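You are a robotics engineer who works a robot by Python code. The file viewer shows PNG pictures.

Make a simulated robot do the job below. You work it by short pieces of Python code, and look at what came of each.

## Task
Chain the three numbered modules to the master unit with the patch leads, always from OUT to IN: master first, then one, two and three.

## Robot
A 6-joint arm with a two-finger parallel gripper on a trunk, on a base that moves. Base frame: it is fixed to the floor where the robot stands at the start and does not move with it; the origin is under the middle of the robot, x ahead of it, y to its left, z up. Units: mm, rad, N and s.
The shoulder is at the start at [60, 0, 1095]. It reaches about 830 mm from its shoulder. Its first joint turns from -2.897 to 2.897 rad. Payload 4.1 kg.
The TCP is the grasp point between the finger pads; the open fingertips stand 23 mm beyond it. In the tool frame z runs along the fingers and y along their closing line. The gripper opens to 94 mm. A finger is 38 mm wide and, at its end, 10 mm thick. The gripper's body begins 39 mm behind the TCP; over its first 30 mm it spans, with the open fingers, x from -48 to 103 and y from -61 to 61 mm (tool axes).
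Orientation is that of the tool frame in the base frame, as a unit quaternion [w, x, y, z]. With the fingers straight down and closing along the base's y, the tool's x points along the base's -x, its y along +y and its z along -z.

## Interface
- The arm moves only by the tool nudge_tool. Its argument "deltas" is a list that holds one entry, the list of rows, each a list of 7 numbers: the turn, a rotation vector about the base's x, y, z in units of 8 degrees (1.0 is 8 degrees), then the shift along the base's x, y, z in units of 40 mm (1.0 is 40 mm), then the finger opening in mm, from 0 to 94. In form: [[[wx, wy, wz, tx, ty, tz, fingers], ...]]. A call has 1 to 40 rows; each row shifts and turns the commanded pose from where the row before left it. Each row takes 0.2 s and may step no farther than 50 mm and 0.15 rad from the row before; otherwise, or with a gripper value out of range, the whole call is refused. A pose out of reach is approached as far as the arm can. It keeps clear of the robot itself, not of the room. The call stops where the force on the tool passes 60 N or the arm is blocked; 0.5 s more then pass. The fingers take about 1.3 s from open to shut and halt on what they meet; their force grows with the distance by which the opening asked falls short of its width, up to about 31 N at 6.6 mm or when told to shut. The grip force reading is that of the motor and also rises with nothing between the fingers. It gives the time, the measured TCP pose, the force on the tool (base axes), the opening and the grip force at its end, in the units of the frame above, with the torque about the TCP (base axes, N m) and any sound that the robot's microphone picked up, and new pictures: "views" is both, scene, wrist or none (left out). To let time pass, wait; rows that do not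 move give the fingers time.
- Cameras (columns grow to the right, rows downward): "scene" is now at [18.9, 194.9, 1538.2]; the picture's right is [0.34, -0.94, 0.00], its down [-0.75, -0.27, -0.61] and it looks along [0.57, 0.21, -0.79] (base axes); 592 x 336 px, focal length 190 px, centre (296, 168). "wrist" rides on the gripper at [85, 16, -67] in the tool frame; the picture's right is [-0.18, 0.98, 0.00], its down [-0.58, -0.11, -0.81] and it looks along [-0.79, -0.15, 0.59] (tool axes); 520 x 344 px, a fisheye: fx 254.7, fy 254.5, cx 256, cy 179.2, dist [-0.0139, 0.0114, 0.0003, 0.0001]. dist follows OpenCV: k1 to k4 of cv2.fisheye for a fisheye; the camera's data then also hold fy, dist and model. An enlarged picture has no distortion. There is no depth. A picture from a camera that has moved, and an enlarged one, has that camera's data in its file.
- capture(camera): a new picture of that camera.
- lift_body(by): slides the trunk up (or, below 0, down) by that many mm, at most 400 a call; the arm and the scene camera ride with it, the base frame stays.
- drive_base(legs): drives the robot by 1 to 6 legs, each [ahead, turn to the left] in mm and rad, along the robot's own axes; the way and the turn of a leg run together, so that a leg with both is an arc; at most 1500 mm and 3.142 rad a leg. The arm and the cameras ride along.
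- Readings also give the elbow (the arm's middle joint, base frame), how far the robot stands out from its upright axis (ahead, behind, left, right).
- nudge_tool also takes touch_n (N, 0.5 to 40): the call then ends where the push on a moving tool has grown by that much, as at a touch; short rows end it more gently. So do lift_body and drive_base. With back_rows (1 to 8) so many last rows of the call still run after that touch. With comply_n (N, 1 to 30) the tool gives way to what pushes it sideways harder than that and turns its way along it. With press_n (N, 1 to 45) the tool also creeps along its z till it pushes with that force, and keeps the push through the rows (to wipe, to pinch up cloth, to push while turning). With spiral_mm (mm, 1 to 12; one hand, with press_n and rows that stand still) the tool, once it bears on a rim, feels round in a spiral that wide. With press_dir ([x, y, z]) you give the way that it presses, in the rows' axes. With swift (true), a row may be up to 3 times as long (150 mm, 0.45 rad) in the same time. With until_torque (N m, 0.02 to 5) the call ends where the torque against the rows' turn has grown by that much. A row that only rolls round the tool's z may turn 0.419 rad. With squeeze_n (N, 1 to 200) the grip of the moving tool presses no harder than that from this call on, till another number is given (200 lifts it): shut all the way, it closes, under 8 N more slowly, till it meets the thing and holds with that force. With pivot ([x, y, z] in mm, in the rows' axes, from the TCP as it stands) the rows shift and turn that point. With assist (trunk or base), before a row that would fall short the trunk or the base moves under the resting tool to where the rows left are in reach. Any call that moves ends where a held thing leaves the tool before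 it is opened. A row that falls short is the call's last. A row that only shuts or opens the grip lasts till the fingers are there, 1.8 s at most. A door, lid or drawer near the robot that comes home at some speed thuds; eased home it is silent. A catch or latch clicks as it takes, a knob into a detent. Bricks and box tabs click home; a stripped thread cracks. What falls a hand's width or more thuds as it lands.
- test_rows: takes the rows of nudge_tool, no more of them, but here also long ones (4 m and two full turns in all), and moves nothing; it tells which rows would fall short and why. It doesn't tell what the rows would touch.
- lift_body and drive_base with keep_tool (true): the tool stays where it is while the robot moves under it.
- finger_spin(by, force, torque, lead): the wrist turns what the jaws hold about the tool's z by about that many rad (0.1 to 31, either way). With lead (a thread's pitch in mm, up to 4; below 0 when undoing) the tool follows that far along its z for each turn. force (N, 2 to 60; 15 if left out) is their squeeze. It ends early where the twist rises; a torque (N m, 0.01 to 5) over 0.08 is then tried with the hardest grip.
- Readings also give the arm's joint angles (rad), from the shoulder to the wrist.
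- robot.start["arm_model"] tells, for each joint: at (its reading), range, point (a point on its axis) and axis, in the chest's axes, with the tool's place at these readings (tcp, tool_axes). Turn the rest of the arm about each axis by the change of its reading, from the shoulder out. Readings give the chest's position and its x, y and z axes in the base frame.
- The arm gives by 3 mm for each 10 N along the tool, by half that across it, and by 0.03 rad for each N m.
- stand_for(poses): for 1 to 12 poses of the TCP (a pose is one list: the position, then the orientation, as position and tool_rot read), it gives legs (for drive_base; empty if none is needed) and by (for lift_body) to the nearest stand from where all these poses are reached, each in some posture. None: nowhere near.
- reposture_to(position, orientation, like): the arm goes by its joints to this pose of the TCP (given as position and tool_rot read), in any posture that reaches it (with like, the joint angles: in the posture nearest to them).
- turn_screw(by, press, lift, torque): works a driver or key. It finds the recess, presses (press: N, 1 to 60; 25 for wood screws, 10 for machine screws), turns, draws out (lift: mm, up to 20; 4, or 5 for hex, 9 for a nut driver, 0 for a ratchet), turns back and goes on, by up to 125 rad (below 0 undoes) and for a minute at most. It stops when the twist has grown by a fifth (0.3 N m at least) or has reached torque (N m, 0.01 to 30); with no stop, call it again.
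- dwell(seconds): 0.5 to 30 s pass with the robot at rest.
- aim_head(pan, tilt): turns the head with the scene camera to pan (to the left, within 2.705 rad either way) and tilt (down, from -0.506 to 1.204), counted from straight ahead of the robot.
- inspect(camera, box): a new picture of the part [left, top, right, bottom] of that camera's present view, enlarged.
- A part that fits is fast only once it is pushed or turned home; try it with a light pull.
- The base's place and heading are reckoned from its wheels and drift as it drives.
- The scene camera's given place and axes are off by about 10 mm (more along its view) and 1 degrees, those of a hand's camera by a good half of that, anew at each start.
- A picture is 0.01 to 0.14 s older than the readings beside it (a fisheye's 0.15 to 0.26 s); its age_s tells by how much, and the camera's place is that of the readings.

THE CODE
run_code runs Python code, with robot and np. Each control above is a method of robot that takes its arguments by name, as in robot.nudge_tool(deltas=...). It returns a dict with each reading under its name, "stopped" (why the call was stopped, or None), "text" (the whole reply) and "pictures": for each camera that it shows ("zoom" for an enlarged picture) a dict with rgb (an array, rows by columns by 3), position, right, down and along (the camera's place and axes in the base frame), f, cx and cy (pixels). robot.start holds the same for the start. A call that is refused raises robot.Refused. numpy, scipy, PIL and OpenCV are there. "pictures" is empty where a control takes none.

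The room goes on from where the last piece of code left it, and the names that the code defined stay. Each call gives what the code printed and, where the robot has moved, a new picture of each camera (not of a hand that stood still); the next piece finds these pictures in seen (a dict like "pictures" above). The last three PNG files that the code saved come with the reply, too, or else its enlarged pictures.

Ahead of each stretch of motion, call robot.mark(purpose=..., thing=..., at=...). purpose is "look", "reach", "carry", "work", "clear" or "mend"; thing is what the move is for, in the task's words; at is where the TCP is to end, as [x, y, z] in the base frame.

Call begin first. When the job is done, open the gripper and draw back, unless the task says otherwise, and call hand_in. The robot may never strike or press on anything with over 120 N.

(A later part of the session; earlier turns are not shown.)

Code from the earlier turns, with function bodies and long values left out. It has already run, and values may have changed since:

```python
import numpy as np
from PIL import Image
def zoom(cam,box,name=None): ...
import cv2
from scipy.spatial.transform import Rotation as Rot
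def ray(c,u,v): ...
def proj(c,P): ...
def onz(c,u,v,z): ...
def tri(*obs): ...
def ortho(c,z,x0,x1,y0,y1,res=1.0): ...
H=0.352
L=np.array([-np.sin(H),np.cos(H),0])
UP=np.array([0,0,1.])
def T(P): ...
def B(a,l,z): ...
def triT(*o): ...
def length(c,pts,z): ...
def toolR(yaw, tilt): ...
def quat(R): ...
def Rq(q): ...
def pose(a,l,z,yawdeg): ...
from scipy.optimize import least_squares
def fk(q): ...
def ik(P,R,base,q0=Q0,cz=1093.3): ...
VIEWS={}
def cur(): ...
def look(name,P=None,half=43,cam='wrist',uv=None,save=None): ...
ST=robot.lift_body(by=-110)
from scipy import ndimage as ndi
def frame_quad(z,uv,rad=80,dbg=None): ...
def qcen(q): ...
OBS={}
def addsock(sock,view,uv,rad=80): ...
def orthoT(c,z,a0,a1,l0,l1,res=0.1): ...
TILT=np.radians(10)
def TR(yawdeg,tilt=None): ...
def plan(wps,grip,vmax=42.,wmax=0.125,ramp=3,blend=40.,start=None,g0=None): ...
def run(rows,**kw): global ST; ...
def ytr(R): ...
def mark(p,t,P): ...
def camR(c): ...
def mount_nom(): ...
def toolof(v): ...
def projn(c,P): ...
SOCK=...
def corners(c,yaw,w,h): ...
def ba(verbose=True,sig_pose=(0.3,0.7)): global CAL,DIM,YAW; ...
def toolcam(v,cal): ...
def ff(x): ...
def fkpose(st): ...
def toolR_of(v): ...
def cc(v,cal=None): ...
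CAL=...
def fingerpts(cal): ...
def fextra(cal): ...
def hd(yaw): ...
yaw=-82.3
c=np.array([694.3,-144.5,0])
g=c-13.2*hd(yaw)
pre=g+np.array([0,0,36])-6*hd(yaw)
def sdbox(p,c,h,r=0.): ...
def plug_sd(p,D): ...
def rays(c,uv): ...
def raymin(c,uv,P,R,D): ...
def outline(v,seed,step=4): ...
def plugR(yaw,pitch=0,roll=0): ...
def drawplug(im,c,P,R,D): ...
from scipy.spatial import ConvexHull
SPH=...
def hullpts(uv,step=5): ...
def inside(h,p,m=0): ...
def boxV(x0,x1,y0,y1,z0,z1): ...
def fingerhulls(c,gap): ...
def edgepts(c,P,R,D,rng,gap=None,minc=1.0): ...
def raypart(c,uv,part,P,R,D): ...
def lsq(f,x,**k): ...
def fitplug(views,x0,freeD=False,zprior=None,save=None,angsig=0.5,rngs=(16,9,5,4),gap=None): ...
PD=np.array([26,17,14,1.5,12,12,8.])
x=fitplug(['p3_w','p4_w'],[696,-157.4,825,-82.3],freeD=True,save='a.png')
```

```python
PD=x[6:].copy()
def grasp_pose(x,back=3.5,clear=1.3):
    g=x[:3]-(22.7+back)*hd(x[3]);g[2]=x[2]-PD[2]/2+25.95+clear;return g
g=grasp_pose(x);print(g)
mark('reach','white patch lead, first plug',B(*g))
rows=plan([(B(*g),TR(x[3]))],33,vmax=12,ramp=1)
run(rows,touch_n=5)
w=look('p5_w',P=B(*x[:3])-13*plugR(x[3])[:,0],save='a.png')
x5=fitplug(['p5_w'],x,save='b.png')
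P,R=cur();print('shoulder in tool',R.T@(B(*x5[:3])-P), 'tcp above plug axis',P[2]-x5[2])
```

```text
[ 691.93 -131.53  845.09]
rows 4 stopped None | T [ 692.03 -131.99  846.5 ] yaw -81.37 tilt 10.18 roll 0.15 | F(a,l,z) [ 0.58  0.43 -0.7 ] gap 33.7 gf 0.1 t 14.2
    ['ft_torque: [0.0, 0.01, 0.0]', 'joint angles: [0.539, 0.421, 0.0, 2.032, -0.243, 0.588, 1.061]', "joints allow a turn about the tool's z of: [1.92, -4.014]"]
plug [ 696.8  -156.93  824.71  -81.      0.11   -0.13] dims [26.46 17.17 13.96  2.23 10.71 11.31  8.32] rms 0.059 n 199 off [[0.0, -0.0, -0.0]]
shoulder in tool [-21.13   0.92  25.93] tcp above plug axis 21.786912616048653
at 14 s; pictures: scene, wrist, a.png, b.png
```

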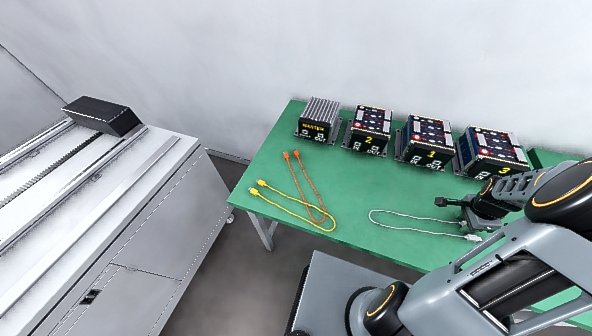

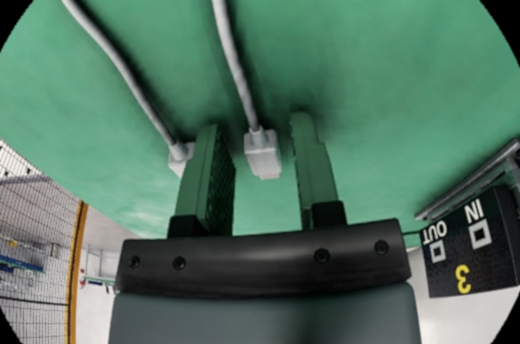

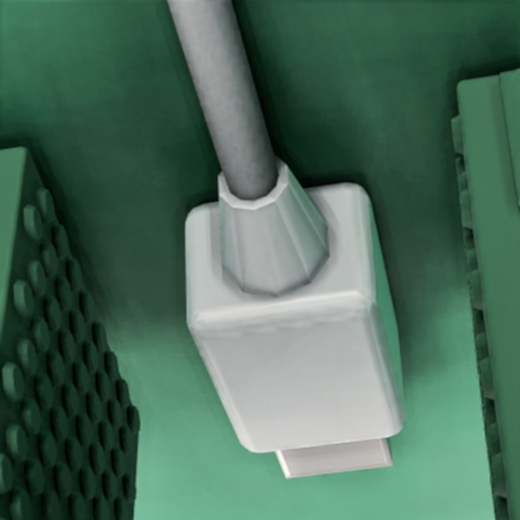

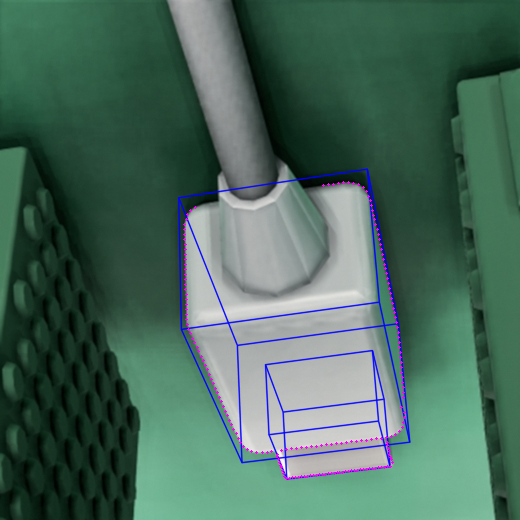

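```python
x=fitplug(['p3_w','p4_w','p5_w'],x5,freeD=True,rngs=(12,6,4));PD=x[6:].copy()
P,R=cur();d=(R[:,1]*0.8-UP*1.6)/40
rows=[[0,0,0,*map(float,d),26],[0,0,0,0,0,0,0],[0,0,0,0,0,0,0]]
run(rows)
w=look('g1',P=B(*x[:3])-10*plugR(x[3])[:,0],save='a.png')
x6=fitplug(['g1'],x,save='b.png',gap=16.5,angsig=2)
P,R=cur();print('shoulder in tool',R.T@(B(*x6[:3])-P), 'tcp above plug axis',P[2]-x6[2])
```

```text
plug [ 696.25 -156.48  825.09  -81.35    0.32   -0.1 ] dims [26.46 17.12 14.05  2.26 10.76 11.38  8.38] rms 0.084 n 537 off [[-0.08, 0.62, 1.06], [-0.43, -0.88, -0.26], [0.47, -0.1, -0.23]]
rows 3 stopped None | T [ 693.59 -130.64  846.9 ] yaw -81.32 tilt 10.23 roll 0.05 | F(a,l,z) [-1.56 -0.17  5.8 ] gap 16.0 gf 31.1 t 15.2
    ['mean force: [-0.94, -0.65, 5.71]', 'ft_torque: [-0.04, 0.06, 0.02]', 'joint angles: [0.538, 0.422, 0.0, 2.028, -0.243, 0.59, 1.061]', "joints allow a turn about the tool's z of: [1.92, -4.014]"]
plug [ 697.32 -154.19  828.01  -81.53    0.35    0.1 ] dims [26.46 17.12 14.05  2.26 10.76 11.38  8.38] rms 0.038 n 69 off [[0.0, -0.0, -0.0]]
shoulder in tool [-20.11   0.12  22.83] tcp above plug axis 18.894637670246652
at 15 s; pictures: scene, wrist, a.png, b.png
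```

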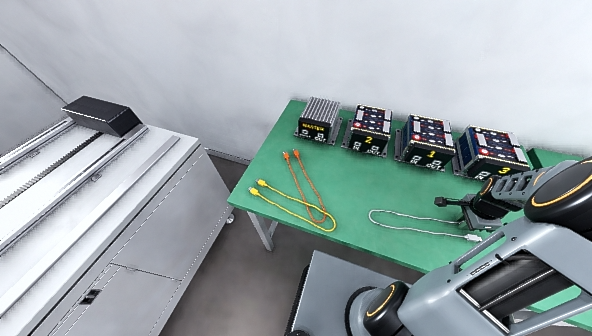

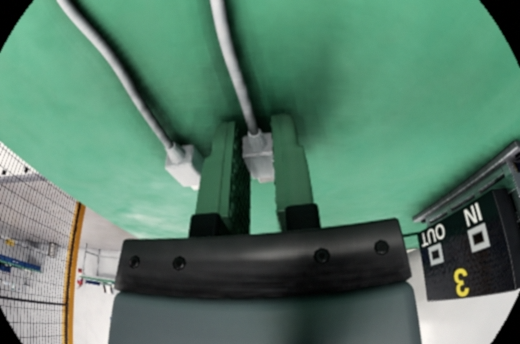

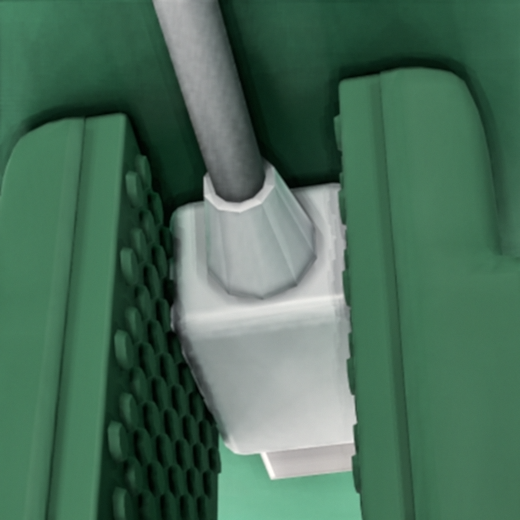

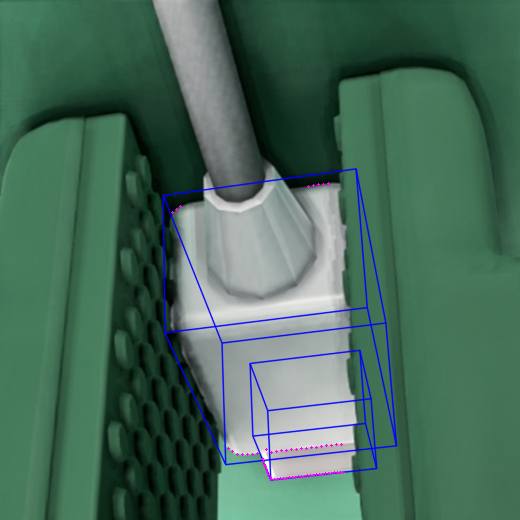

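```python
def tray(view,u,v,y):
    o,d=ray(toolcam(VIEWS[view],CAL),u,v);return o+d*(y-o[1])/d[1],d
for vw,pts in (('p5_w',[(287,478),(391,465),(247,211)]),('g1',[(271,479),(0,0),(235,211)])):
    print(vw,[tray(vw,*p,-PD[5]/2)[1].round(4).tolist() for p in pts])
print(tray('g1',271,479,-PD[5]/2)[0],'boot top',tray('g1',240,211,0)[0], 'cable',tray('g1',236,195,0)[0])
print(addsock('I3','g1_I3',look('g1_I3',P=B(884,-230,879)) and projn(cc(VIEWS['g1_I3']),B(*SOCK['I3'])),90))
def sock_from_view(s,v):
    cam=cc(VIEWS[v]);o=OBS[s][v][0]
    def f(c):
        uv=projn(cam,corners(c,YAW,*DIM));k=min(range(4),key=lambda k:np.abs(np.roll(o,k,0)-uv).sum());return (np.roll(o,k,0)-uv).ravel()
    s_=least_squares(f,SOCK[s]);return s_.x,np.abs(s_.fun).max()
for v in OBS['I3']: print(v,sock_from_view('I3',v),VIEWS[v]['tcp'])
print(fkpose(ST)[0]-cur()[0])
```

```text
p5_w [[-0.7973, -0.1287, 0.5897], [-0.8021, -0.0582, 0.5943], [-0.6764, -0.1332, 0.7244]]
g1 [[-0.8033, -0.1368, 0.5796], [-0.5479, -0.265, 0.7935], [-0.6841, -0.1387, 0.7161]]
[-32.01  -5.69  21.23] boot top [14.5   0.   14.03] cable [16.14  0.   14.15]
(array([276.04, 215.79]), array([274.71, 215.97]))
p1_13 (array([ 879.29, -188.61,  882.48]), np.float64(0.0637947201382758)) [ 465.   563.1 1113. ]
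p2_13 (array([ 878.3 , -188.33,  882.92]), np.float64(0.19024906995639412)) [ 464.9  563.4 1005.2]
p3_I3 (array([ 882.68, -194.88,  880.39]), np.float64(0.1337675544776289)) [704.2 125.7 935.5]
p4_I3 (array([ 881.81, -196.98,  879.27]), np.float64(0.2966959901305586)) [691.8 121.2 879.7]
g1_I3 (array([ 883.67, -194.42,  882.76]), np.float64(0.1458024757249632)) [696.1 116.5 846.9]
[ 0.81 -1.81 -1.46]
at 15 s; pictures: 076_zoom.png
```

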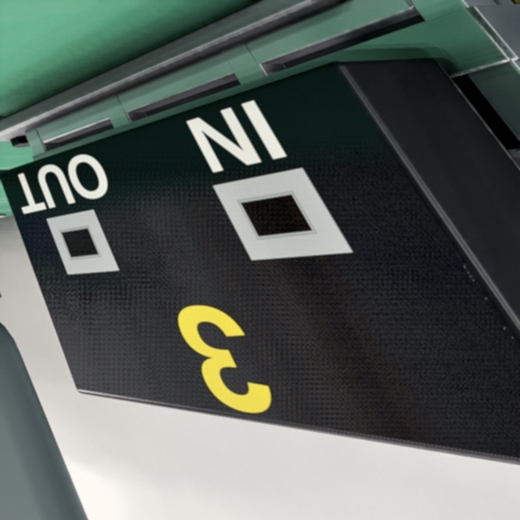

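```python
OBS['I3'].pop('g1_I3')
YD=np.degrees(YAW)
def tcp_for(sock,tip_tool,standoff,R):
    return B(*SOCK[sock])-standoff*plugR(YD)[:,0]-R@tip_tool
TIP=np.array([-31.2,0,25.4])
Rin=TR(YD,np.radians(10.1))
tg=tcp_for('MO',TIP,22,Rin);print(T(tg))
P,R=cur();p=T(P)
mark('carry','white patch lead to OUT of the master unit',tcp_for('MO',TIP,-10.8,Rin))
rows=plan([(B(p[0]+3,p[1]+8,895),TR(-78)),(B(775,300,905),TR(-8)),(B(800,398,900),Rin),(tg,Rin)],0,vmax=38,blend=35)
print(len(rows),robot.test_rows(deltas=[rows])['text'])
run(rows)
a=look('m1',P=B(*SOCK['MO']),save='a.png');b_=look('m1_b',P=B(*SOCK['MO'])+70*L,save='b.png')
s=look('m1_s',P=B(660,-140,825),cam='scene',half=40,save='c.png')
```

```text
[835.74 401.34 898.75]
19 every row is in reach
rows 19 stopped None | T [835.18 401.04 896.1 ] yaw -1.22 tilt 9.90 roll 0.09 | F(a,l,z) [ 0.21 -0.29  0.1 ] gap 16.0 gf 31.4 t 19.4
    ['ft_torque: [-0.03, 0.01, -0.03]', 'joint angles: [-0.581, 0.705, 0.0, 1.368, -0.119, 0.925, 0.649]', "joints allow a turn about the tool's z of: [2.269, -3.665]"]
at 19 s; pictures: scene, wrist, a.png, b.png, c.png
```

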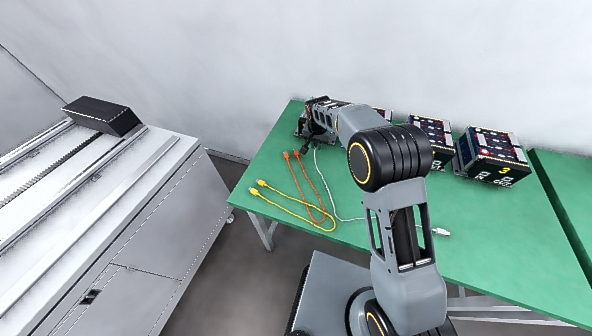

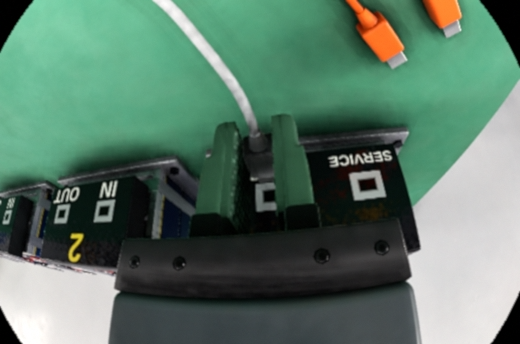

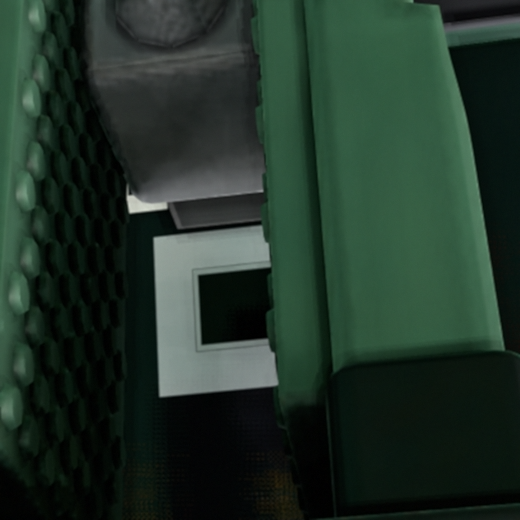

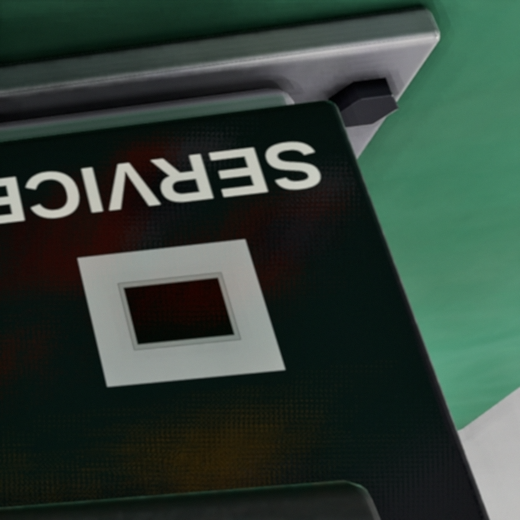

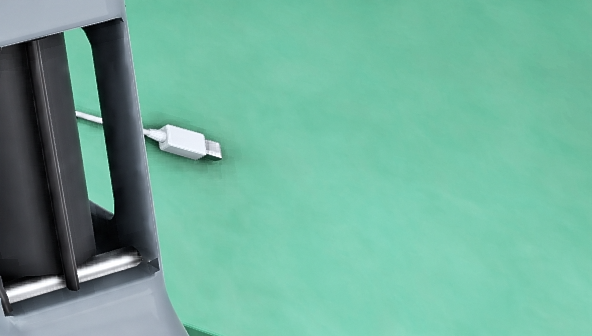

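```python
SOCK['MS']=SOCK['MO']+70*np.array([-np.sin(YAW),np.cos(YAW),0])
def frame_edges(c,s,rng,gap,tip=None,dim=None,extra_hulls=()):
    C=corners(SOCK[s],YAW,*(DIM if dim is None else dim));uvC=projn(c,C);cen=uvC.mean(0)
    hs=fingerhulls(c,gap)+list(extra_hulls)
    V=boxV(-48,48,-61,61,-69,-37);V=V[:,:]
    if tip is not None:
        Rp=c['R']@toolR(0,TILT).T
        hs.append(ConvexHull(projn(c,c['tcp']+c['R']@tip+np.vstack([boxV(-PD[4],0,-6,6,-4.3,4.3),boxV(-38,-PD[4],-8.6,8.6,-7,7)])@Rp.T)))
    g=np.log(c['rgb'].astype(float).mean(2)+200);S=np.arange(-rng-3,rng+3.01,.25);out=[]
    for i in range(4):
        p,q=uvC[i],uvC[(i+1)%4];d=(q-p)/np.linalg.norm(q-p);nn=np.array([d[1],-d[0]])
        if nn@(p-cen)<0:nn=-nn
        for t in np.linspace(.1,.9,17):
            o=p+(q-p)*t
            if not(8<o[0]<512 and 8<o[1]<512) or any(inside(h,o[None],6)[0] for h in hs):continue
            pr=ndi.map_coordinates(g,[o[1]-.5+nn[1]*S,o[0]-.5+nn[0]*S],order=1,mode='nearest')
            gr=-np.gradient(ndi.gaussian_filter1d(pr,3));j=(gr*(np.abs(S)<=rng)).argmax()
            if gr[j]<0.006:continue
            wt=np.clip(gr-0.5*gr[j],0,None)*(np.abs(S-S[j])<3);out.append((i,*(o+nn*(wt@S)/wt.sum())))
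    return np.array(out).reshape(-1,3)
def shifted(c,y):
    d=dict(c);Rr=Rot.from_rotvec(y[3:6]/1000).as_matrix()
    d['tcp']=c['tcp']+y[:3];d['R']=Rr@c['R'];d['position']=d['tcp']+Rr@(c['position']-c['tcp'])
    for k in('right','down','along'):d[k]=Rr@c[k]
    return d
def panelfit(pairs,tip=None,save=None,rngs=(22,10,5,3),gap=None,rsig=3.,y0=None):
    """true tool pose from socket frames; pairs: (view,socket)"""
    y=np.zeros(6) if y0 is None else np.array(y0,float);cams=[cc(VIEWS[v]) for v,s in pairs];gap=ST['finger_gap'] if gap is None else gap
    for rng in rngs:
        E=[frame_edges(shifted(c,y),s,rng,gap,tip) for c,(v,s) in zip(cams,pairs)]
        def f(y):
            r=[y[:3]/3*0.3,y[3:]/rsig*0.3]
            for c,(v,s),e in zip(cams,pairs,E):
                if len(e)==0:continue
                uv=projn(shifted(c,y),corners(SOCK[s],YAW,*DIM));i=e[:,0].astype(int);p,q=uv[i],uv[(i+1)%4];d=q-p;d/=np.linalg.norm(d,axis=1)[:,None]
                r.append(((e[:,1]-p[:,0])*d[:,1]-(e[:,2]-p[:,1])*d[:,0])*0.3)
            return np.concatenate(r)
        sol=lsq(f,y);y=sol.x
    print('panel: reading error',T(y[:3]),'rot',T(y[3:]),'rms px %.2f'%(np.sqrt(np.mean(sol.fun[6:]**2))/0.3),[len(e) for e in E])
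    if save:
        ims=[]
        for c,(v,s),e in zip(cams,pairs,E):
            im=c['rgb'].copy();c=shifted(c,y)
            for dm,col in ((DIM,(0,0,255)),((PD[5],PD[6]),(255,255,0))):
                cv2.polylines(im,[((projn(c,corners(SOCK[s],YAW,*dm))-.5)*16).astype(int)],True,col,1,cv2.LINE_AA,4)
            for p in e:cv2.circle(im,(int(p[1]),int(p[2])),1,(255,0,255),-1)
            if tip is not None: drawplug(im,c,c['tcp']+c['R']@(tip-PD[4]*np.array([-.985,0,.174])),c['R']@toolR(0,TILT).T,PD)
            ims.append(im)
        Image.fromarray(np.hstack(ims[:2])).save(save)
    c=shifted(cams[0],y);return c['tcp'],c['R'],y
look('m1_2',P=B(*SOCK['I2'])-35*L)
tc=tray('m1',176,229,-PD[5]/2)[0];print('tip corner',tc)
Pt,Rt,y=panelfit([('m1','MO'),('m1_b','MS')],TIP,save='a.png')
print('tip rel socket',T(Pt+Rt@TIP)-SOCK['MO'],ytr(Rt))
Pt2,Rt2,y=panelfit([('m1','MO'),('m1_b','MS'),('m1_2','I2'),('m1_2','O2')],TIP)
print('tip rel socket',T(Pt2+Rt2@TIP)-SOCK['MO'],ytr(Rt2))
o,h=frame_quad(VIEWS['m1_b'],(178,311),130);c=shifted(cc(VIEWS['m1_b']),y)
def onpanel(c,u,v):
    o,d=ray(c,u,v);n=plugR(YD)[:,0];return T(o+d*((B(*SOCK['MO'])-o)@n)/(d@n))
print(np.array([onpanel(c,*p)-SOCK['MS'] for p in np.vstack([o,h,[(118,283),(225,272),(240,339),(134,350)]])]))
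```

```text
tip corner [-29.8   -5.69  19.68]
panel: reading error [-4.48  2.38 -0.41] rot [-4.81 -8.77 -8.14] rms px 0.27 [26, 68]
tip rel socket [-26.95   1.93  -2.88] (np.float64(-1.6831742306553044), np.float64(10.408706672753768), np.float64(-0.17064907680104108))
panel: reading error [-3.37  1.15 -0.52] rot [ 1.54 -4.2   8.05] rms px 1.39 [26, 68, 60, 68]
tip rel socket [-25.91   1.4   -3.15] (np.float64(-0.7546204406104358), np.float64(10.138616854938649), np.float64(0.18438064610837446))
[[ -0.2  -12.28 -10.62]
 [  0.2   12.13 -10.64]
 [  0.2   12.1   10.64]
 [ -0.2  -12.3   10.64]
 [ -0.11  -6.64  -4.73]
 [  0.11   6.72  -4.73]
 [  0.11   6.71   4.48]
 [ -0.11  -6.66   4.48]
 [ -0.12  -7.3   -5.66]
 [  0.13   7.96  -5.57]
 [  0.12   7.32   5.25]
 [ -0.12  -7.39   5.31]]
at 19 s; pictures: a.png
```

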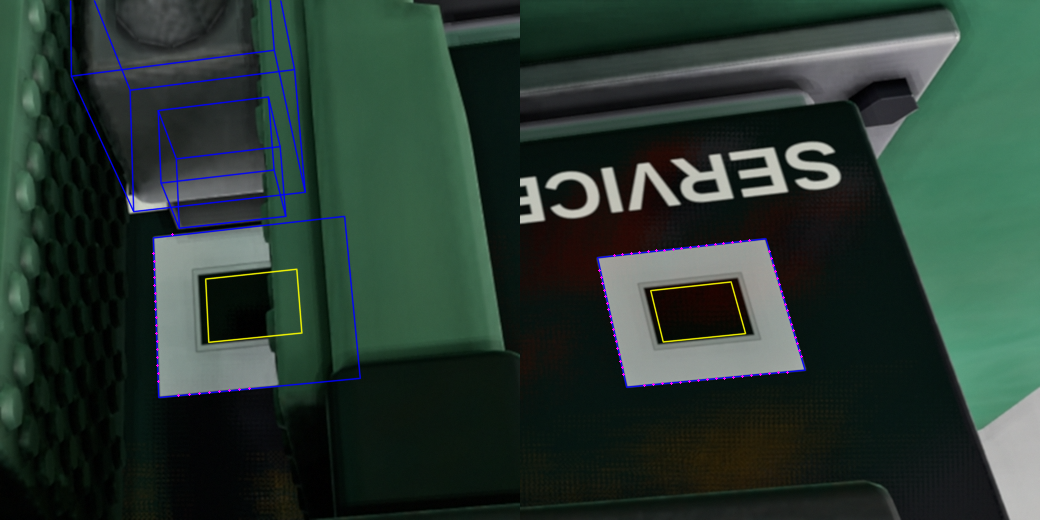

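```python
print(addsock('MS','m1_b',(178,311),130))
c=shifted(cc(VIEWS['m1_2']),y)
for s in('I2','O2'): print(addsock(s,'m1_2',projn(c,B(*SOCK[s])),80))
addsock('I3','g1_I3',(276,216),90);addsock('O3','g1_I3',(78,243),50)
EDG={('m1','MO'):frame_edges(shifted(cc(VIEWS['m1']),panelfit([('m1','MO'),('m1_b','MS')],TIP)[2]),'MO',4,16,TIP)}
BOX={'M':('MS','MO'),'2':('I2','O2'),'1':('I1','O1'),'3':('I3','O3')}
BYAW={k:YAW for k in BOX};PERR={}
def ba2(sp_=1.2,sr_=2.5,verbose=True):
    global CAL,YAW,DIM,YD,SP
    poses=sorted({tuple(VIEWS[v]['tcp']) for s in OBS for v in OBS[s]}|{tuple(VIEWS[v]['tcp']) for v,s in EDG})
    def socks(x):
        a0,yaw,z0,sp=x[6:10];bx=x[12:20].reshape(4,2);yaw=yaw/1000;S={}
        for (k,(s1,s2)),(da,l) in zip(BOX.items(),bx):
            c=np.array([a0-np.tan(yaw)*l+da,l,z0]);e=np.array([-np.sin(yaw),np.cos(yaw),0])*sp/2;S[s1]=c+e;S[s2]=c-e
        return S,yaw
    def f(x):
        cal=x[:6];dim=x[10:12];pe=x[20:].reshape(-1,6);S,yaw=socks(x);bx=x[12:20].reshape(4,2)
        res=[cal[:3]/9*.5,cal[3:]/6*.5,bx[:,0]/0.3*.5,pe[:,:3].ravel()/sp_*.5,pe[:,3:].ravel()/sr_*.5,[(bx[1,1]+bx[3,1]-2*bx[2,1])*0.2],fextra(cal)]
        cams={}
        def cam(v):
            if v not in cams: cams[v]=shifted(cc(VIEWS[v],cal),pe[poses.index(tuple(VIEWS[v]['tcp']))])
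            return cams[v]
        for s in OBS:
            for v,(o,h) in OBS[s].items():
                uv=projn(cam(v),corners(S[s],yaw,*dim));k=min(range(4),key=lambda k:np.abs(np.roll(o,k,0)-uv).sum());res.append((np.roll(o,k,0)-uv).ravel())
        for (v,s),e in EDG.items():
            uv=projn(cam(v),corners(S[s],yaw,*dim));i=e[:,0].astype(int);p,q=uv[i],uv[(i+1)%4];d=q-p;d/=np.linalg.norm(d,axis=1)[:,None]
            res.append(((e[:,1]-p[:,0])*d[:,1]-(e[:,2]-p[:,1])*d[:,0])*0.35)
        return np.concatenate([np.ravel(r) for r in res])
    x0=np.r_[CAL,886,YAW*1000,879,70,DIM,np.array([[0,(SOCK[a][1]+SOCK[b][1])/2] for a,b in BOX.values()]).ravel(),np.array([PERR.get(p,np.zeros(6)) for p in poses]).ravel()]
    sol=least_squares(f,x0);x=sol.x;S,YAW=socks(x);YD=np.degrees(YAW);SOCK.update(S);CAL=x[:6].copy();DIM=x[10:12].copy();SP=x[9]
    for p,e in zip(poses,x[20:].reshape(-1,6)):PERR[p]=e
    sd=np.sqrt(np.diag(np.linalg.inv(sol.jac.T@sol.jac)))*.5
    if verbose:
        print('cal',CAL,'+-',sd[:6],'\nyaw',YD,'dim',DIM,'sp',SP,'+-',sd[9],'rms',np.sqrt(np.mean(sol.fun**2)),'da',x[12:20:2]);print({s:SOCK[s].round(2).tolist() for s in SOCK})
        for p in poses:print(T(p),T(PERR[p][:3]),T(PERR[p][3:]))
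ba2()
c=shifted(cc(VIEWS['m1']),PERR[tuple(VIEWS['m1']['tcp'])])
print('tip corner',tray('m1',176,229,-PD[5]/2)[0],tray('g1',271,479,-PD[5]/2)[0])
print('tip rel socket',T(c['tcp']+c['R']@TIP)-SOCK['MO'],ytr(c['R']))
```

```text
(array([177.38, 311.8 ]), array([178.05, 310.92]))
(array([465.8 , 243.42]), array([464.51, 243.11]))
(array([246.9 , 266.19]), array([245.34, 265.89]))
panel: reading error [-4.48  2.38 -0.41] rot [-4.81 -8.77 -8.14] rms px 0.27 [26, 68]
cal [ 0.04  1.78  1.64 10.88  0.06 -4.13] +- [1.22 1.48 1.53 0.65 0.23 0.63] 
yaw -1.0619415156205811 dim [23.93 20.92] sp 68.1678632801021 +- 0.2063731259175691 rms 0.2145299038006088 da [-0.03 -0.02  0.02  0.03]
{'MO': [891.46, 399.74, 881.12], 'I2': [888.64, 247.36, 881.12], 'O2': [887.37, 179.21, 881.12], 'I1': [884.6, 27.19, 881.12], 'O1': [883.34, -40.97, 881.12], 'I3': [880.53, -192.8, 881.12], 'O3': [879.27, -260.96, 881.12], 'MS': [892.72, 467.9, 881.12]}
[ 630.64  368.57 1005.2 ] [0.08 0.34 0.55] [ 1.72 -0.3  -1.46]
[ 630.63  368.25 1113.  ] [ 0.46 -0.93  0.43] [ 1.04 -1.06 -2.25]
[835.18 401.04 896.1 ] [-1.2   0.31  0.16] [-0.02  0.52  0.96]
[ 691.17 -124.75  879.7 ] [0.98 1.46 0.99] [-1.09 -0.43  1.4 ]
[ 693.59 -130.64  846.9 ] [-0.53 -0.89 -1.63] [ 1.29  1.19 -0.11]
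[ 704.36 -124.8   935.5 ] [ 0.21 -0.28 -0.51] [ 0.48  0.7  -0.44]
tip corner [-29.72  -5.69  19.59] [-31.93  -5.69  21.14]
tip rel socket [-22.4    0.93  -4.53] (np.float64(-1.1613792353345704), np.float64(9.870053611990084), np.float64(0.09025876388295782))
at 19 s; pictures: none, as the robot has not moved
```

```python
def shift_rows(d,n,grip,rot=None):
    w=np.array([min(i+1,n-i,2) for i in range(n)],float);w/=w.sum();rv=np.zeros(3) if rot is None else rot
    return [[*map(float,rv*k/np.radians(8)),*map(float,d*k/40),grip] for k in w]
TIP=np.array([-31.0,0,25.2])
rel=T(c['tcp']+c['R']@TIP)-SOCK['MO'];AXI=plugR(YD)[:,0]
d=B(*(-rel))-4.5*AXI;print(T(d))
run(shift_rows(d,3,0)+[[0,0,0,0,0,0,0]])
look('m2',P=B(*SOCK['MO']),save='b.png');look('m2_b',P=B(*SOCK['MS']));look('m2_2',P=B(*SOCK['I2'])-35*L)
Pt,Rt,y=panelfit([('m2','MO'),('m2_b','MS'),('m2_2','I2'),('m2_2','O2')],TIP,save='a.png')
print('tip rel socket',T(Pt+Rt@TIP)-SOCK['MO'],ytr(Rt))
```

```text
[18.13 -0.85  4.37]
rows 4 stopped None | T [853.36 400.65 901.4 ] yaw -1.22 tilt 9.90 roll 0.09 | F(a,l,z) [-1.91  0.6  -1.7 ] gap 16.0 gf 30.8 t 20.8
    ['ft_torque: [-0.01, 0.02, 0.02]', 'joint angles: [-0.559, 0.749, 0.0, 1.276, -0.11, 0.969, 0.62]', "joints allow a turn about the tool's z of: [2.269, -3.491]"]
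panel: reading error [ 1.21 -1.55 -1.2 ] rot [1.15 0.09 1.07] rms px 0.22 [8, 68, 55, 68]
tip rel socket [-2.03 -1.29 -0.42] (np.float64(-1.155485073233812), np.float64(9.893084466624114), np.float64(0.15821575035201801))
at 21 s; pictures: scene, wrist, b.png, a.png
```

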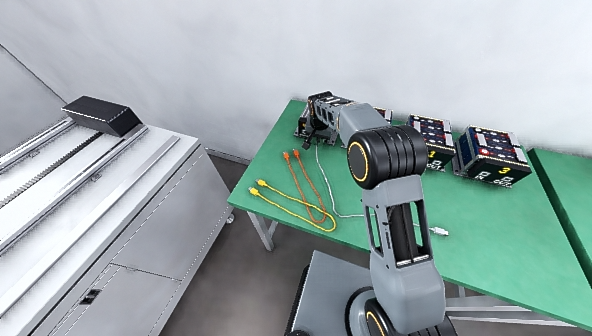

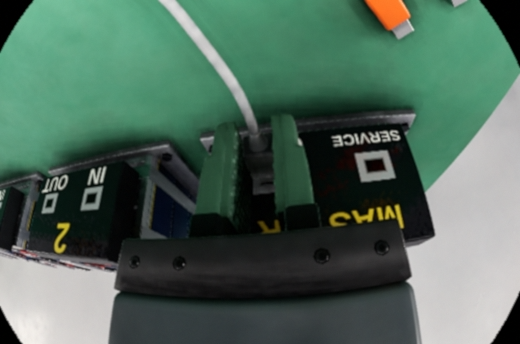

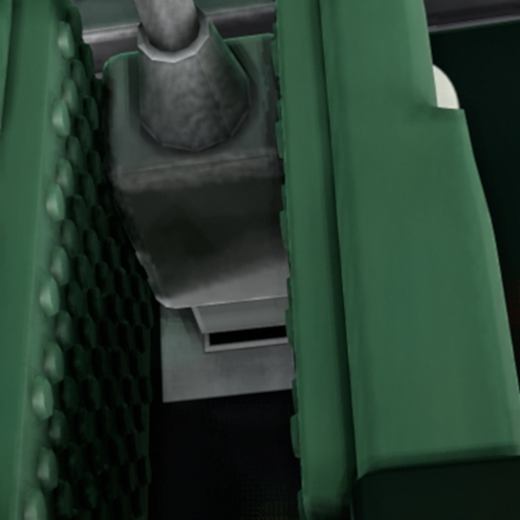

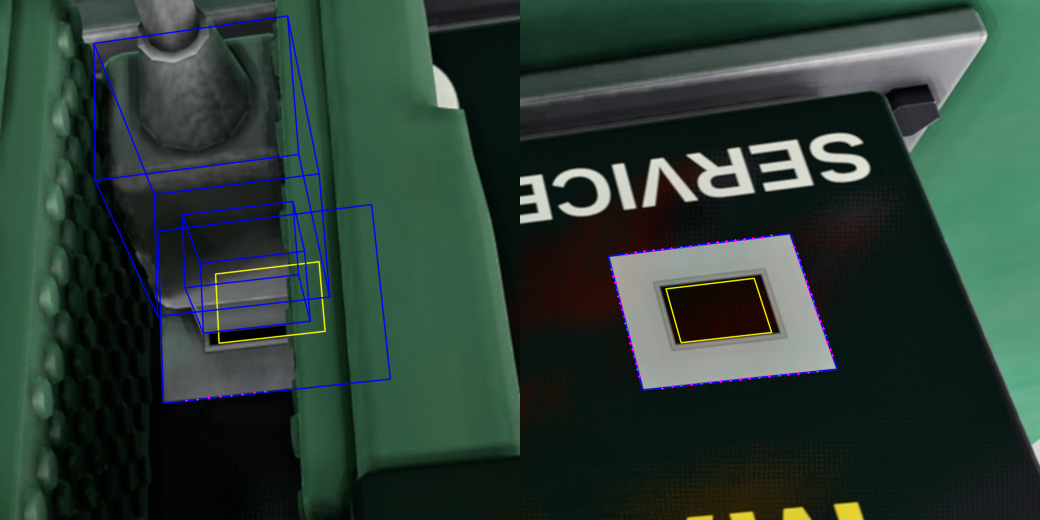

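```python
run(shift_rows(B(-0.3,1.2,0.3),1,0)+[[0,0,0,0,0,0,0]]*3)
look('m3',P=B(*SOCK['MO']),save='b.png');look('m3_b',P=B(*SOCK['MS']));look('m3_2',P=B(*SOCK['I2'])-35*L)
Pt,Rt,y=panelfit([('m3','MO'),('m3_b','MS'),('m3_2','I2'),('m3_2','O2')],TIP,save='a.png')
print('tip rel socket',T(Pt+Rt@TIP)-SOCK['MO'],ytr(Rt))
```

```text
rows 4 stopped None | T [854.23 399.26 900.2 ] yaw -1.33 tilt 10.13 roll 0.06 | F(a,l,z) [-0.14 -0.38 -1.2 ] gap 16.0 gf 31.3 t 21.7
    ['mean force: [0.19, -0.13, -0.26]', 'ft_torque: [0.02, -0.03, 0.02]', 'joint angles: [-0.56, 0.752, 0.0, 1.271, -0.112, 0.97, 0.621]', "joints allow a turn about the tool's z of: [2.269, -3.491]"]
panel: reading error [0.77 0.5  0.17] rot [1.88 2.29 2.6 ] rms px 0.25 [9, 68, 55, 68]
tip rel socket [-1.56 -0.64 -0.19] (np.float64(-1.1837074972954535), np.float64(9.992845118229246), np.float64(0.1694782138232289))
at 22 s; pictures: scene, wrist, b.png, a.png
```

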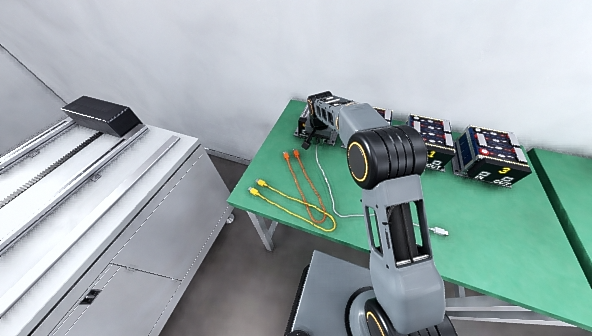

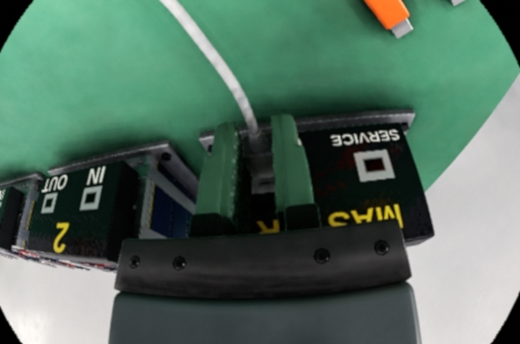

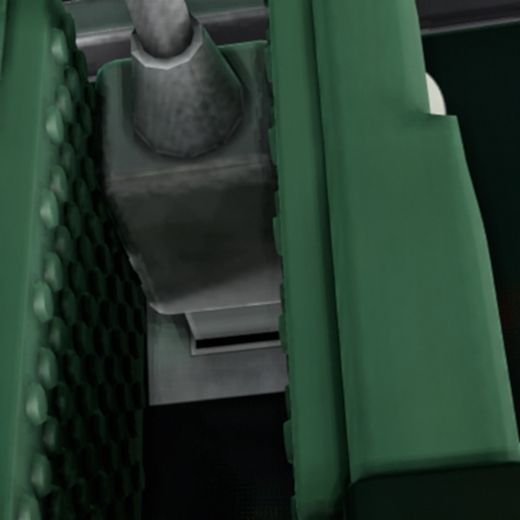

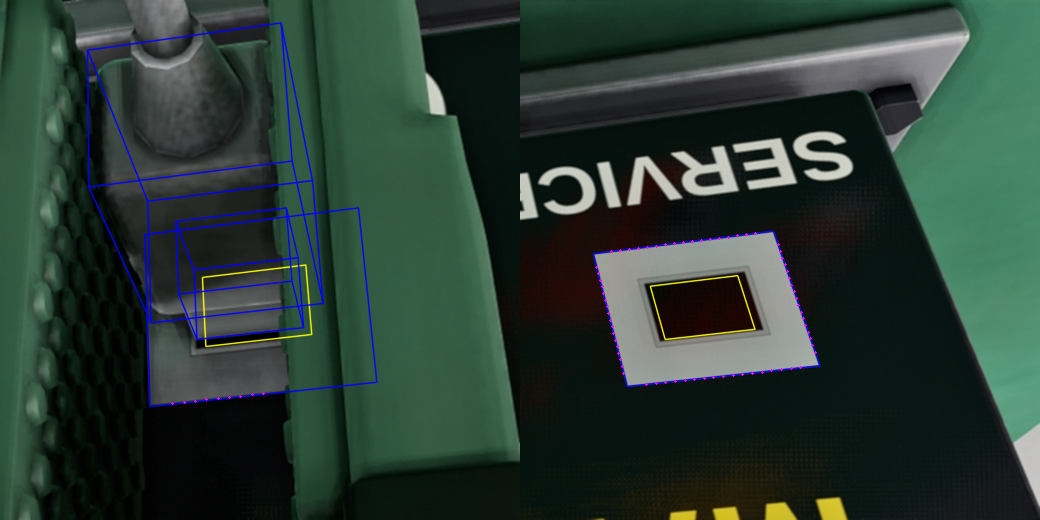

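```python
P,R=cur();mark('work','white patch lead into OUT of the master unit',P+12.5*AXI)
rows=shift_rows(2*AXI+0.5*L,1,0)+[[0,0,0,*map(float,AXI*2/40),0]]*6+[[0,0,0,0,0,0,0]]*2
run(rows,touch_n=15)
def check(sock,others,name,tip=None,save='a.png'):
    pairs=[]
    for s in [sock]+others:
        look(name+'_'+s,P=B(*SOCK[s]));pairs.append((name+'_'+s,s))
    Pt,Rt,y=panelfit(pairs,TIP if tip is None else tip,save=save)
    rel=T(Pt+Rt@TIP)-SOCK[sock];print('tip rel socket',rel,np.array(ytr(Rt)))
    return rel,Rt,y
rel,Rt,y=check('MO',['MS','I2','O2'],'m4')
```

```text
rows 9 stopped None | T [866.15 400.1  901.5 ] yaw -1.10 tilt 9.56 roll 0.14 | F(a,l,z) [-8.56  0.48 -0.7 ] gap 16.0 gf 30.7 t 23.7
    ['mean force: [-8.69, -3.14, 0.06]', 'ft_torque: [-0.01, 0.17, -0.01]', 'joint angles: [-0.548, 0.794, 0.0, 1.197, -0.101, 1.011, 0.6]', "joints allow a turn about the tool's z of: [2.269, -3.491]", 'heard: snap']
panel: reading error [ 0.21  0.2  -0.65] rot [-1.3   1.47 -1.16] rms px 0.24 [9, 68, 68, 68]
tip rel socket [ 9.63 -0.12 -0.02] [-1.17  9.48  0.06]
at 24 s; pictures: scene, wrist, a.png
```

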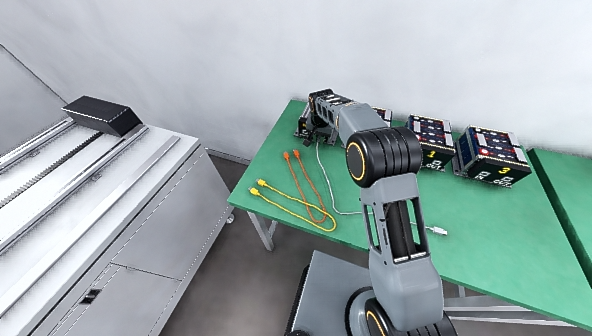

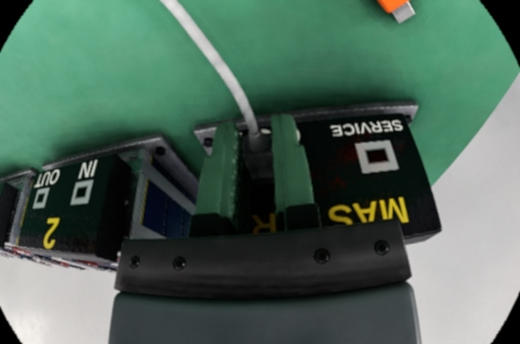

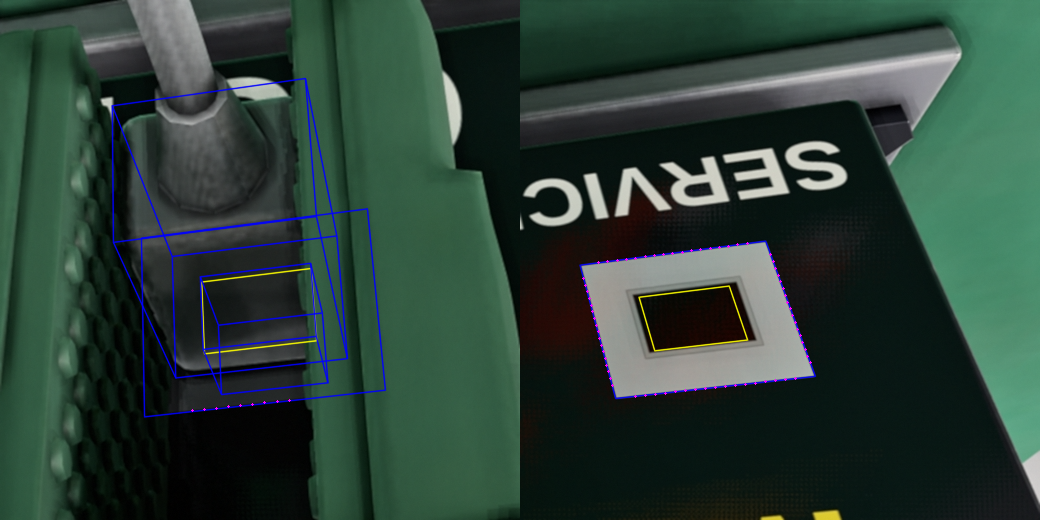

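```python
Z0=[[0,0,0,0,0,0,0]]
run(shift_rows(-1.4*AXI,1,0)+Z0*3)
rel,Rt,y=check('MO',['MS','I2','O2'],'m5')
```

```text
rows 4 stopped None | T [866.25 400.07 901.4 ] yaw -1.33 tilt 9.68 roll 0.14 | F(a,l,z) [-6.24 -0.16  0.1 ] gap 16.0 gf 30.5 t 24.6
    ['mean force: [-6.11, -1.8, -0.17]', 'ft_torque: [-0.05, 0.08, -0.06]', 'joint angles: [-0.55, 0.792, 0.0, 1.201, -0.103, 1.007, 0.604]', "joints allow a turn about the tool's z of: [2.269, -3.491]"]
panel: reading error [ 0.19  0.25 -0.62] rot [-0.46  0.75  1.87] rms px 0.26 [9, 68, 68, 68]
tip rel socket [ 9.75 -0.13  0.  ] [-1.22  9.63  0.11]
at 25 s; pictures: scene, wrist, a.png
```

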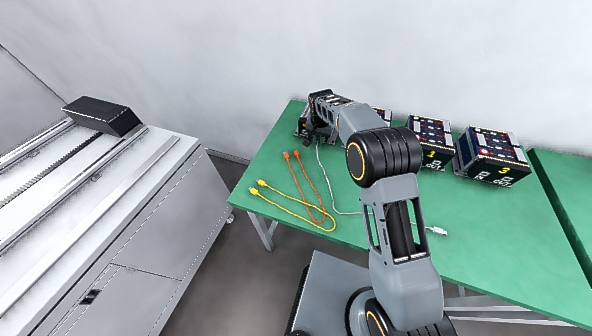

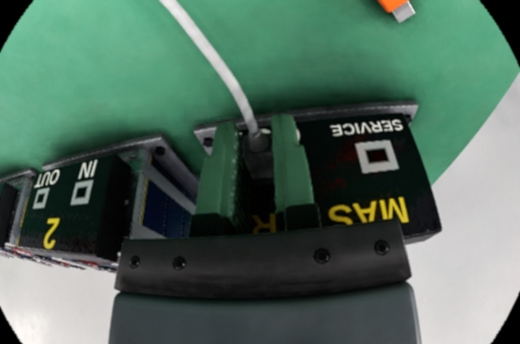

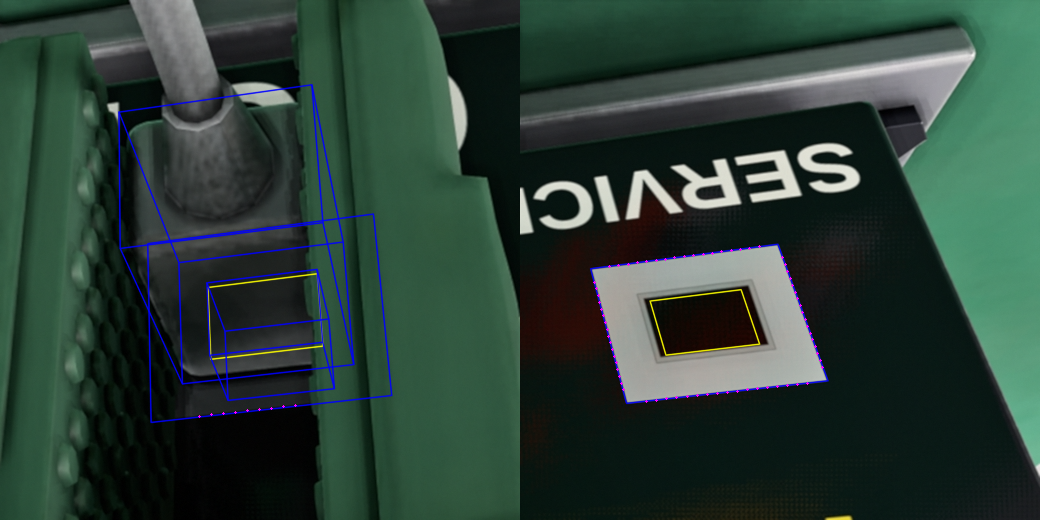

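```python
run(shift_rows(-4.0*AXI,3,0)+Z0*3,touch_n=11)
rel,Rt,y=check('MO',['MS','I2','O2'],'m6')
```

```text
rows 6 stopped None | T [866.06 400.14 901.2 ] yaw -1.31 tilt 10.27 roll 0.16 | F(a,l,z) [ 2.78 -1.13 -0.6 ] gap 16.0 gf 31.1 t 26.0
    ['mean force: [3.33, 0.03, -0.18]', 'ft_torque: [-0.02, -0.05, -0.03]', 'joint angles: [-0.552, 0.784, 0.0, 1.213, -0.11, 0.993, 0.611]', "joints allow a turn about the tool's z of: [2.269, -3.491]"]
panel: reading error [ 0.19  0.19 -0.69] rot [0.2  2.03 0.36] rms px 0.19 [9, 68, 68, 68]
tip rel socket [ 9.74 -0.14  0.05] [-1.28 10.15  0.17]
at 26 s; pictures: scene, wrist, a.png
```

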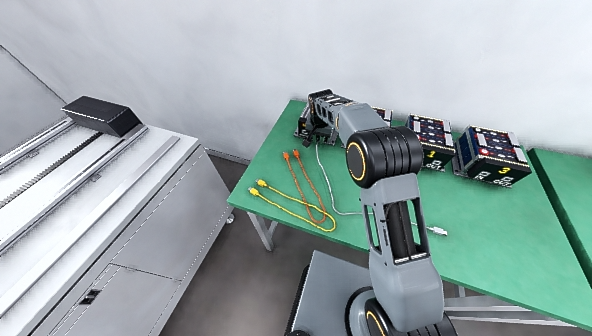

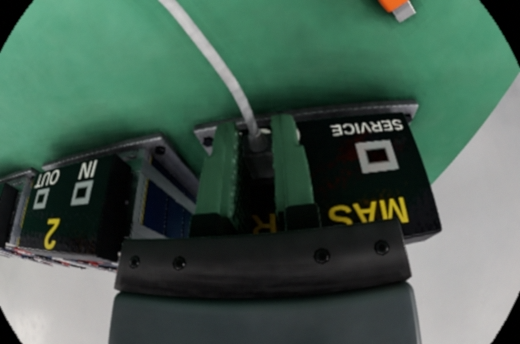

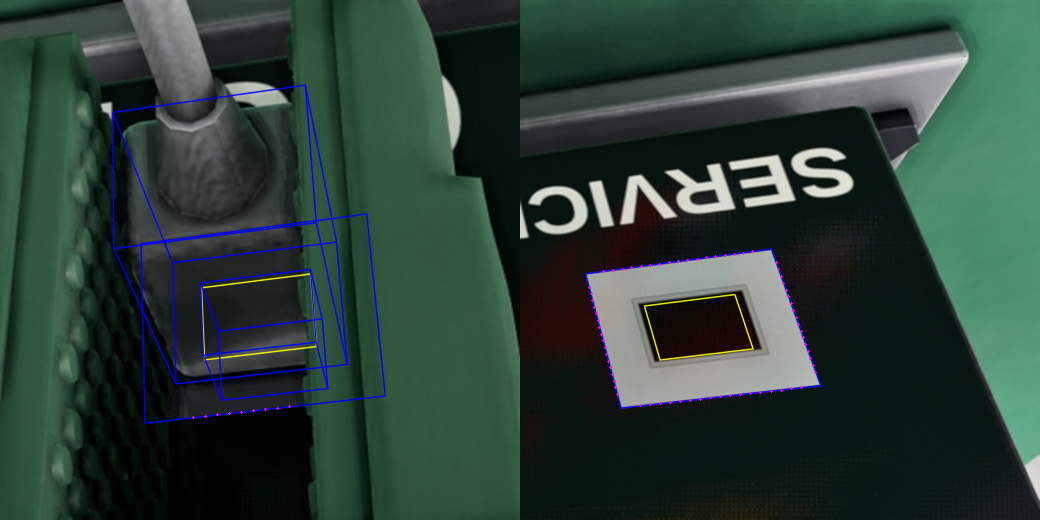

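```python
s=look('s1_w',uv=(438,232),cam='scene',half=22,save='a.png')
s3=look('s1_3',uv=(498,172),cam='scene',half=28,save='b.png')
sy=look('s1_y',uv=(270,172),cam='scene',half=30,save='c.png')
print(s['f'],s['rgb'].shape)
for k in('I3','O3'):print(k,projn(s3,B(*SOCK[k])))
```

```text
1454.1 (336, 592, 3)
I3 [208.39 198.09]
O3 [344.78 231.33]
at 26 s; pictures: a.png, b.png, c.png
```

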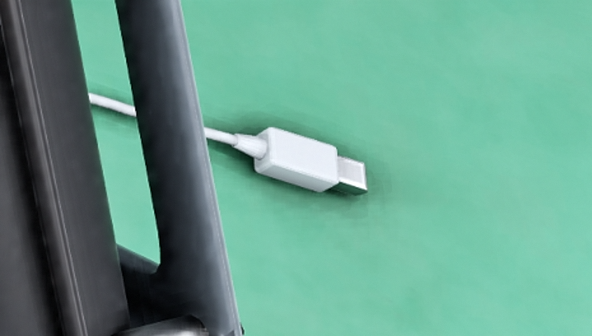

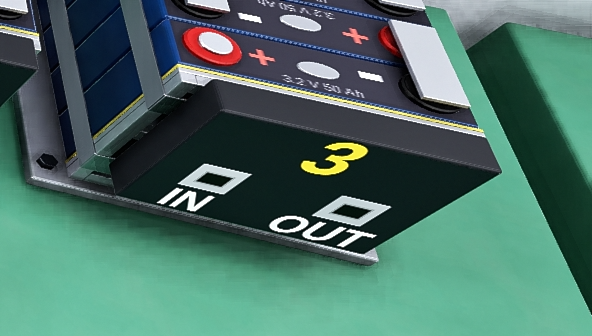

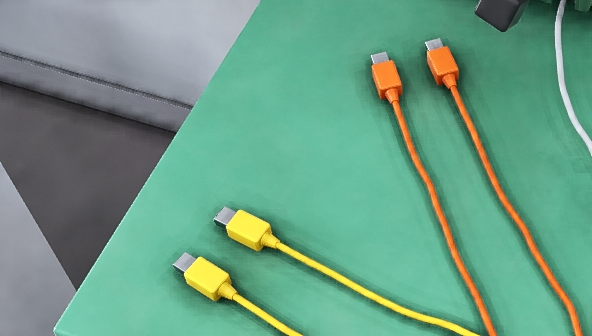

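```python
def truecam(v): return shifted(cc(VIEWS[v]),PERR.get(tuple(VIEWS[v]['tcp']),np.zeros(6)))
ZP=SOCK['MO'][2]-54.5   # plug axis height when lying
def guess(v,uv_c,uv_t):
    c=truecam(v);p=T(onz(c,*uv_c,ZP+7));t=T(onz(c,*uv_t,ZP+4.2));yaw=np.degrees(np.arctan2(t[1]-p[1],t[0]-p[0]));s=p+13.2*hd(yaw);s[2]=ZP;return np.r_[s,yaw]
PL={}
for n,v,a,b_ in (('oA','p1_o',(281,261),(311,299)),('oB','p1_o',(170,337),(202,374)),('yF','p2_y',(208,257),(276,257)),('yN','p2_y',(334,58),(409,67))):
    x0=guess(v,a,b_);print(n,x0);PL[n]=fitplug([v],x0,zprior=(ZP,0.3),gap=94,rngs=(10,5,3))
```

```text
oA [793.93 523.03 826.62  35.17]
plug [793.15 523.53 826.67  35.63  -0.2    0.48] dims [26.46 17.12 14.05  2.26 10.76 11.38  8.38] rms 0.137 n 74 off [[-0.0, -0.0, 0.0]]
oB [817.69 487.85 826.62  33.03]
plug [818.96 488.71 826.69  37.71  -0.07   0.4 ] dims [26.46 17.12 14.05  2.26 10.76 11.38  8.38] rms 0.144 n 59 off [[-0.0, 0.0, 0.0]]
yF [632.01 569.4  826.62  76.8 ]
plug [632.15 569.65 826.68  79.19  -0.11   0.36] dims [26.46 17.12 14.05  2.26 10.76 11.38  8.38] rms 0.096 n 91 off [[-0.0, -0.0, 0.0]]
yN [590.27 579.18 826.62  74.2 ]
plug [590.48 579.42 826.62  75.05  -0.03  -0.01] dims [26.46 17.12 14.05  2.26 10.76 11.38  8.38] rms 0.099 n 111 off [[0.0, -0.0, 0.0]]
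at 26 s; pictures: none, as the robot has not moved
```

```python
def topc(x): return B(*(x[:3]-13.2*hd(x[3])+np.array([0,0,7])))
pts=[(s3,B(*SOCK['I3']),(213,179)),(s3,B(*SOCK['O3']),(351,211)),(sy,topc(PL['oA']),(385,75)),(sy,topc(PL['oB']),(441,60)),(sy,topc(PL['yF']),(247,227)),(sy,topc(PL['yN']),(206,275))]
def sc(c,y):
    d=dict(c);Rr=Rot.from_rotvec(y[3:]/1000).as_matrix();d['position']=c['position']+y[:3]
    for k in('right','down','along'):d[k]=Rr@c[k]
    return d
sol=least_squares(lambda y:np.r_[np.concatenate([projn(sc(c,y),P)-uv for c,P,uv in pts]),y[:3]/10*1.5,y[3:]/17*1.5],np.zeros(6));SCY=sol.x;print(SCY,sol.fun)
c=sc(s,SCY);p=T(onz(c,303,155,ZP+7));t=T(onz(c,365,172,ZP+4.2));print(p,t,np.degrees(np.arctan2(t[1]-p[1],t[0]-p[0])))
ims=[]
for roll in (0,90):
    im=c['rgb'].copy();yaw=np.degrees(np.arctan2(t[1]-p[1],t[0]-p[0]));sh=p+13.2*hd(yaw);sh[2]=ZP
    drawplug(im,c,B(*sh),plugR(yaw,0,roll),PD);ims.append(cv2.resize(im[100:230,210:400],None,fx=3,fy=3,interpolation=cv2.INTER_CUBIC))
Image.fromarray(np.hstack(ims)).save('a.png')
```

```text
[-1.88  1.89  1.95 -0.09 11.3  -6.39] [ 0.87  0.02 -0.64 -0.04 -0.45  0.01 -0.15  0.87  0.54 -0.87 -0.28  0.11 -0.28  0.28  0.29 -0.01  1.   -0.56]
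[640.5  -48.62 833.62] [642.35 -73.53 830.82] -85.7463248489284
at 26 s; pictures: a.png
```

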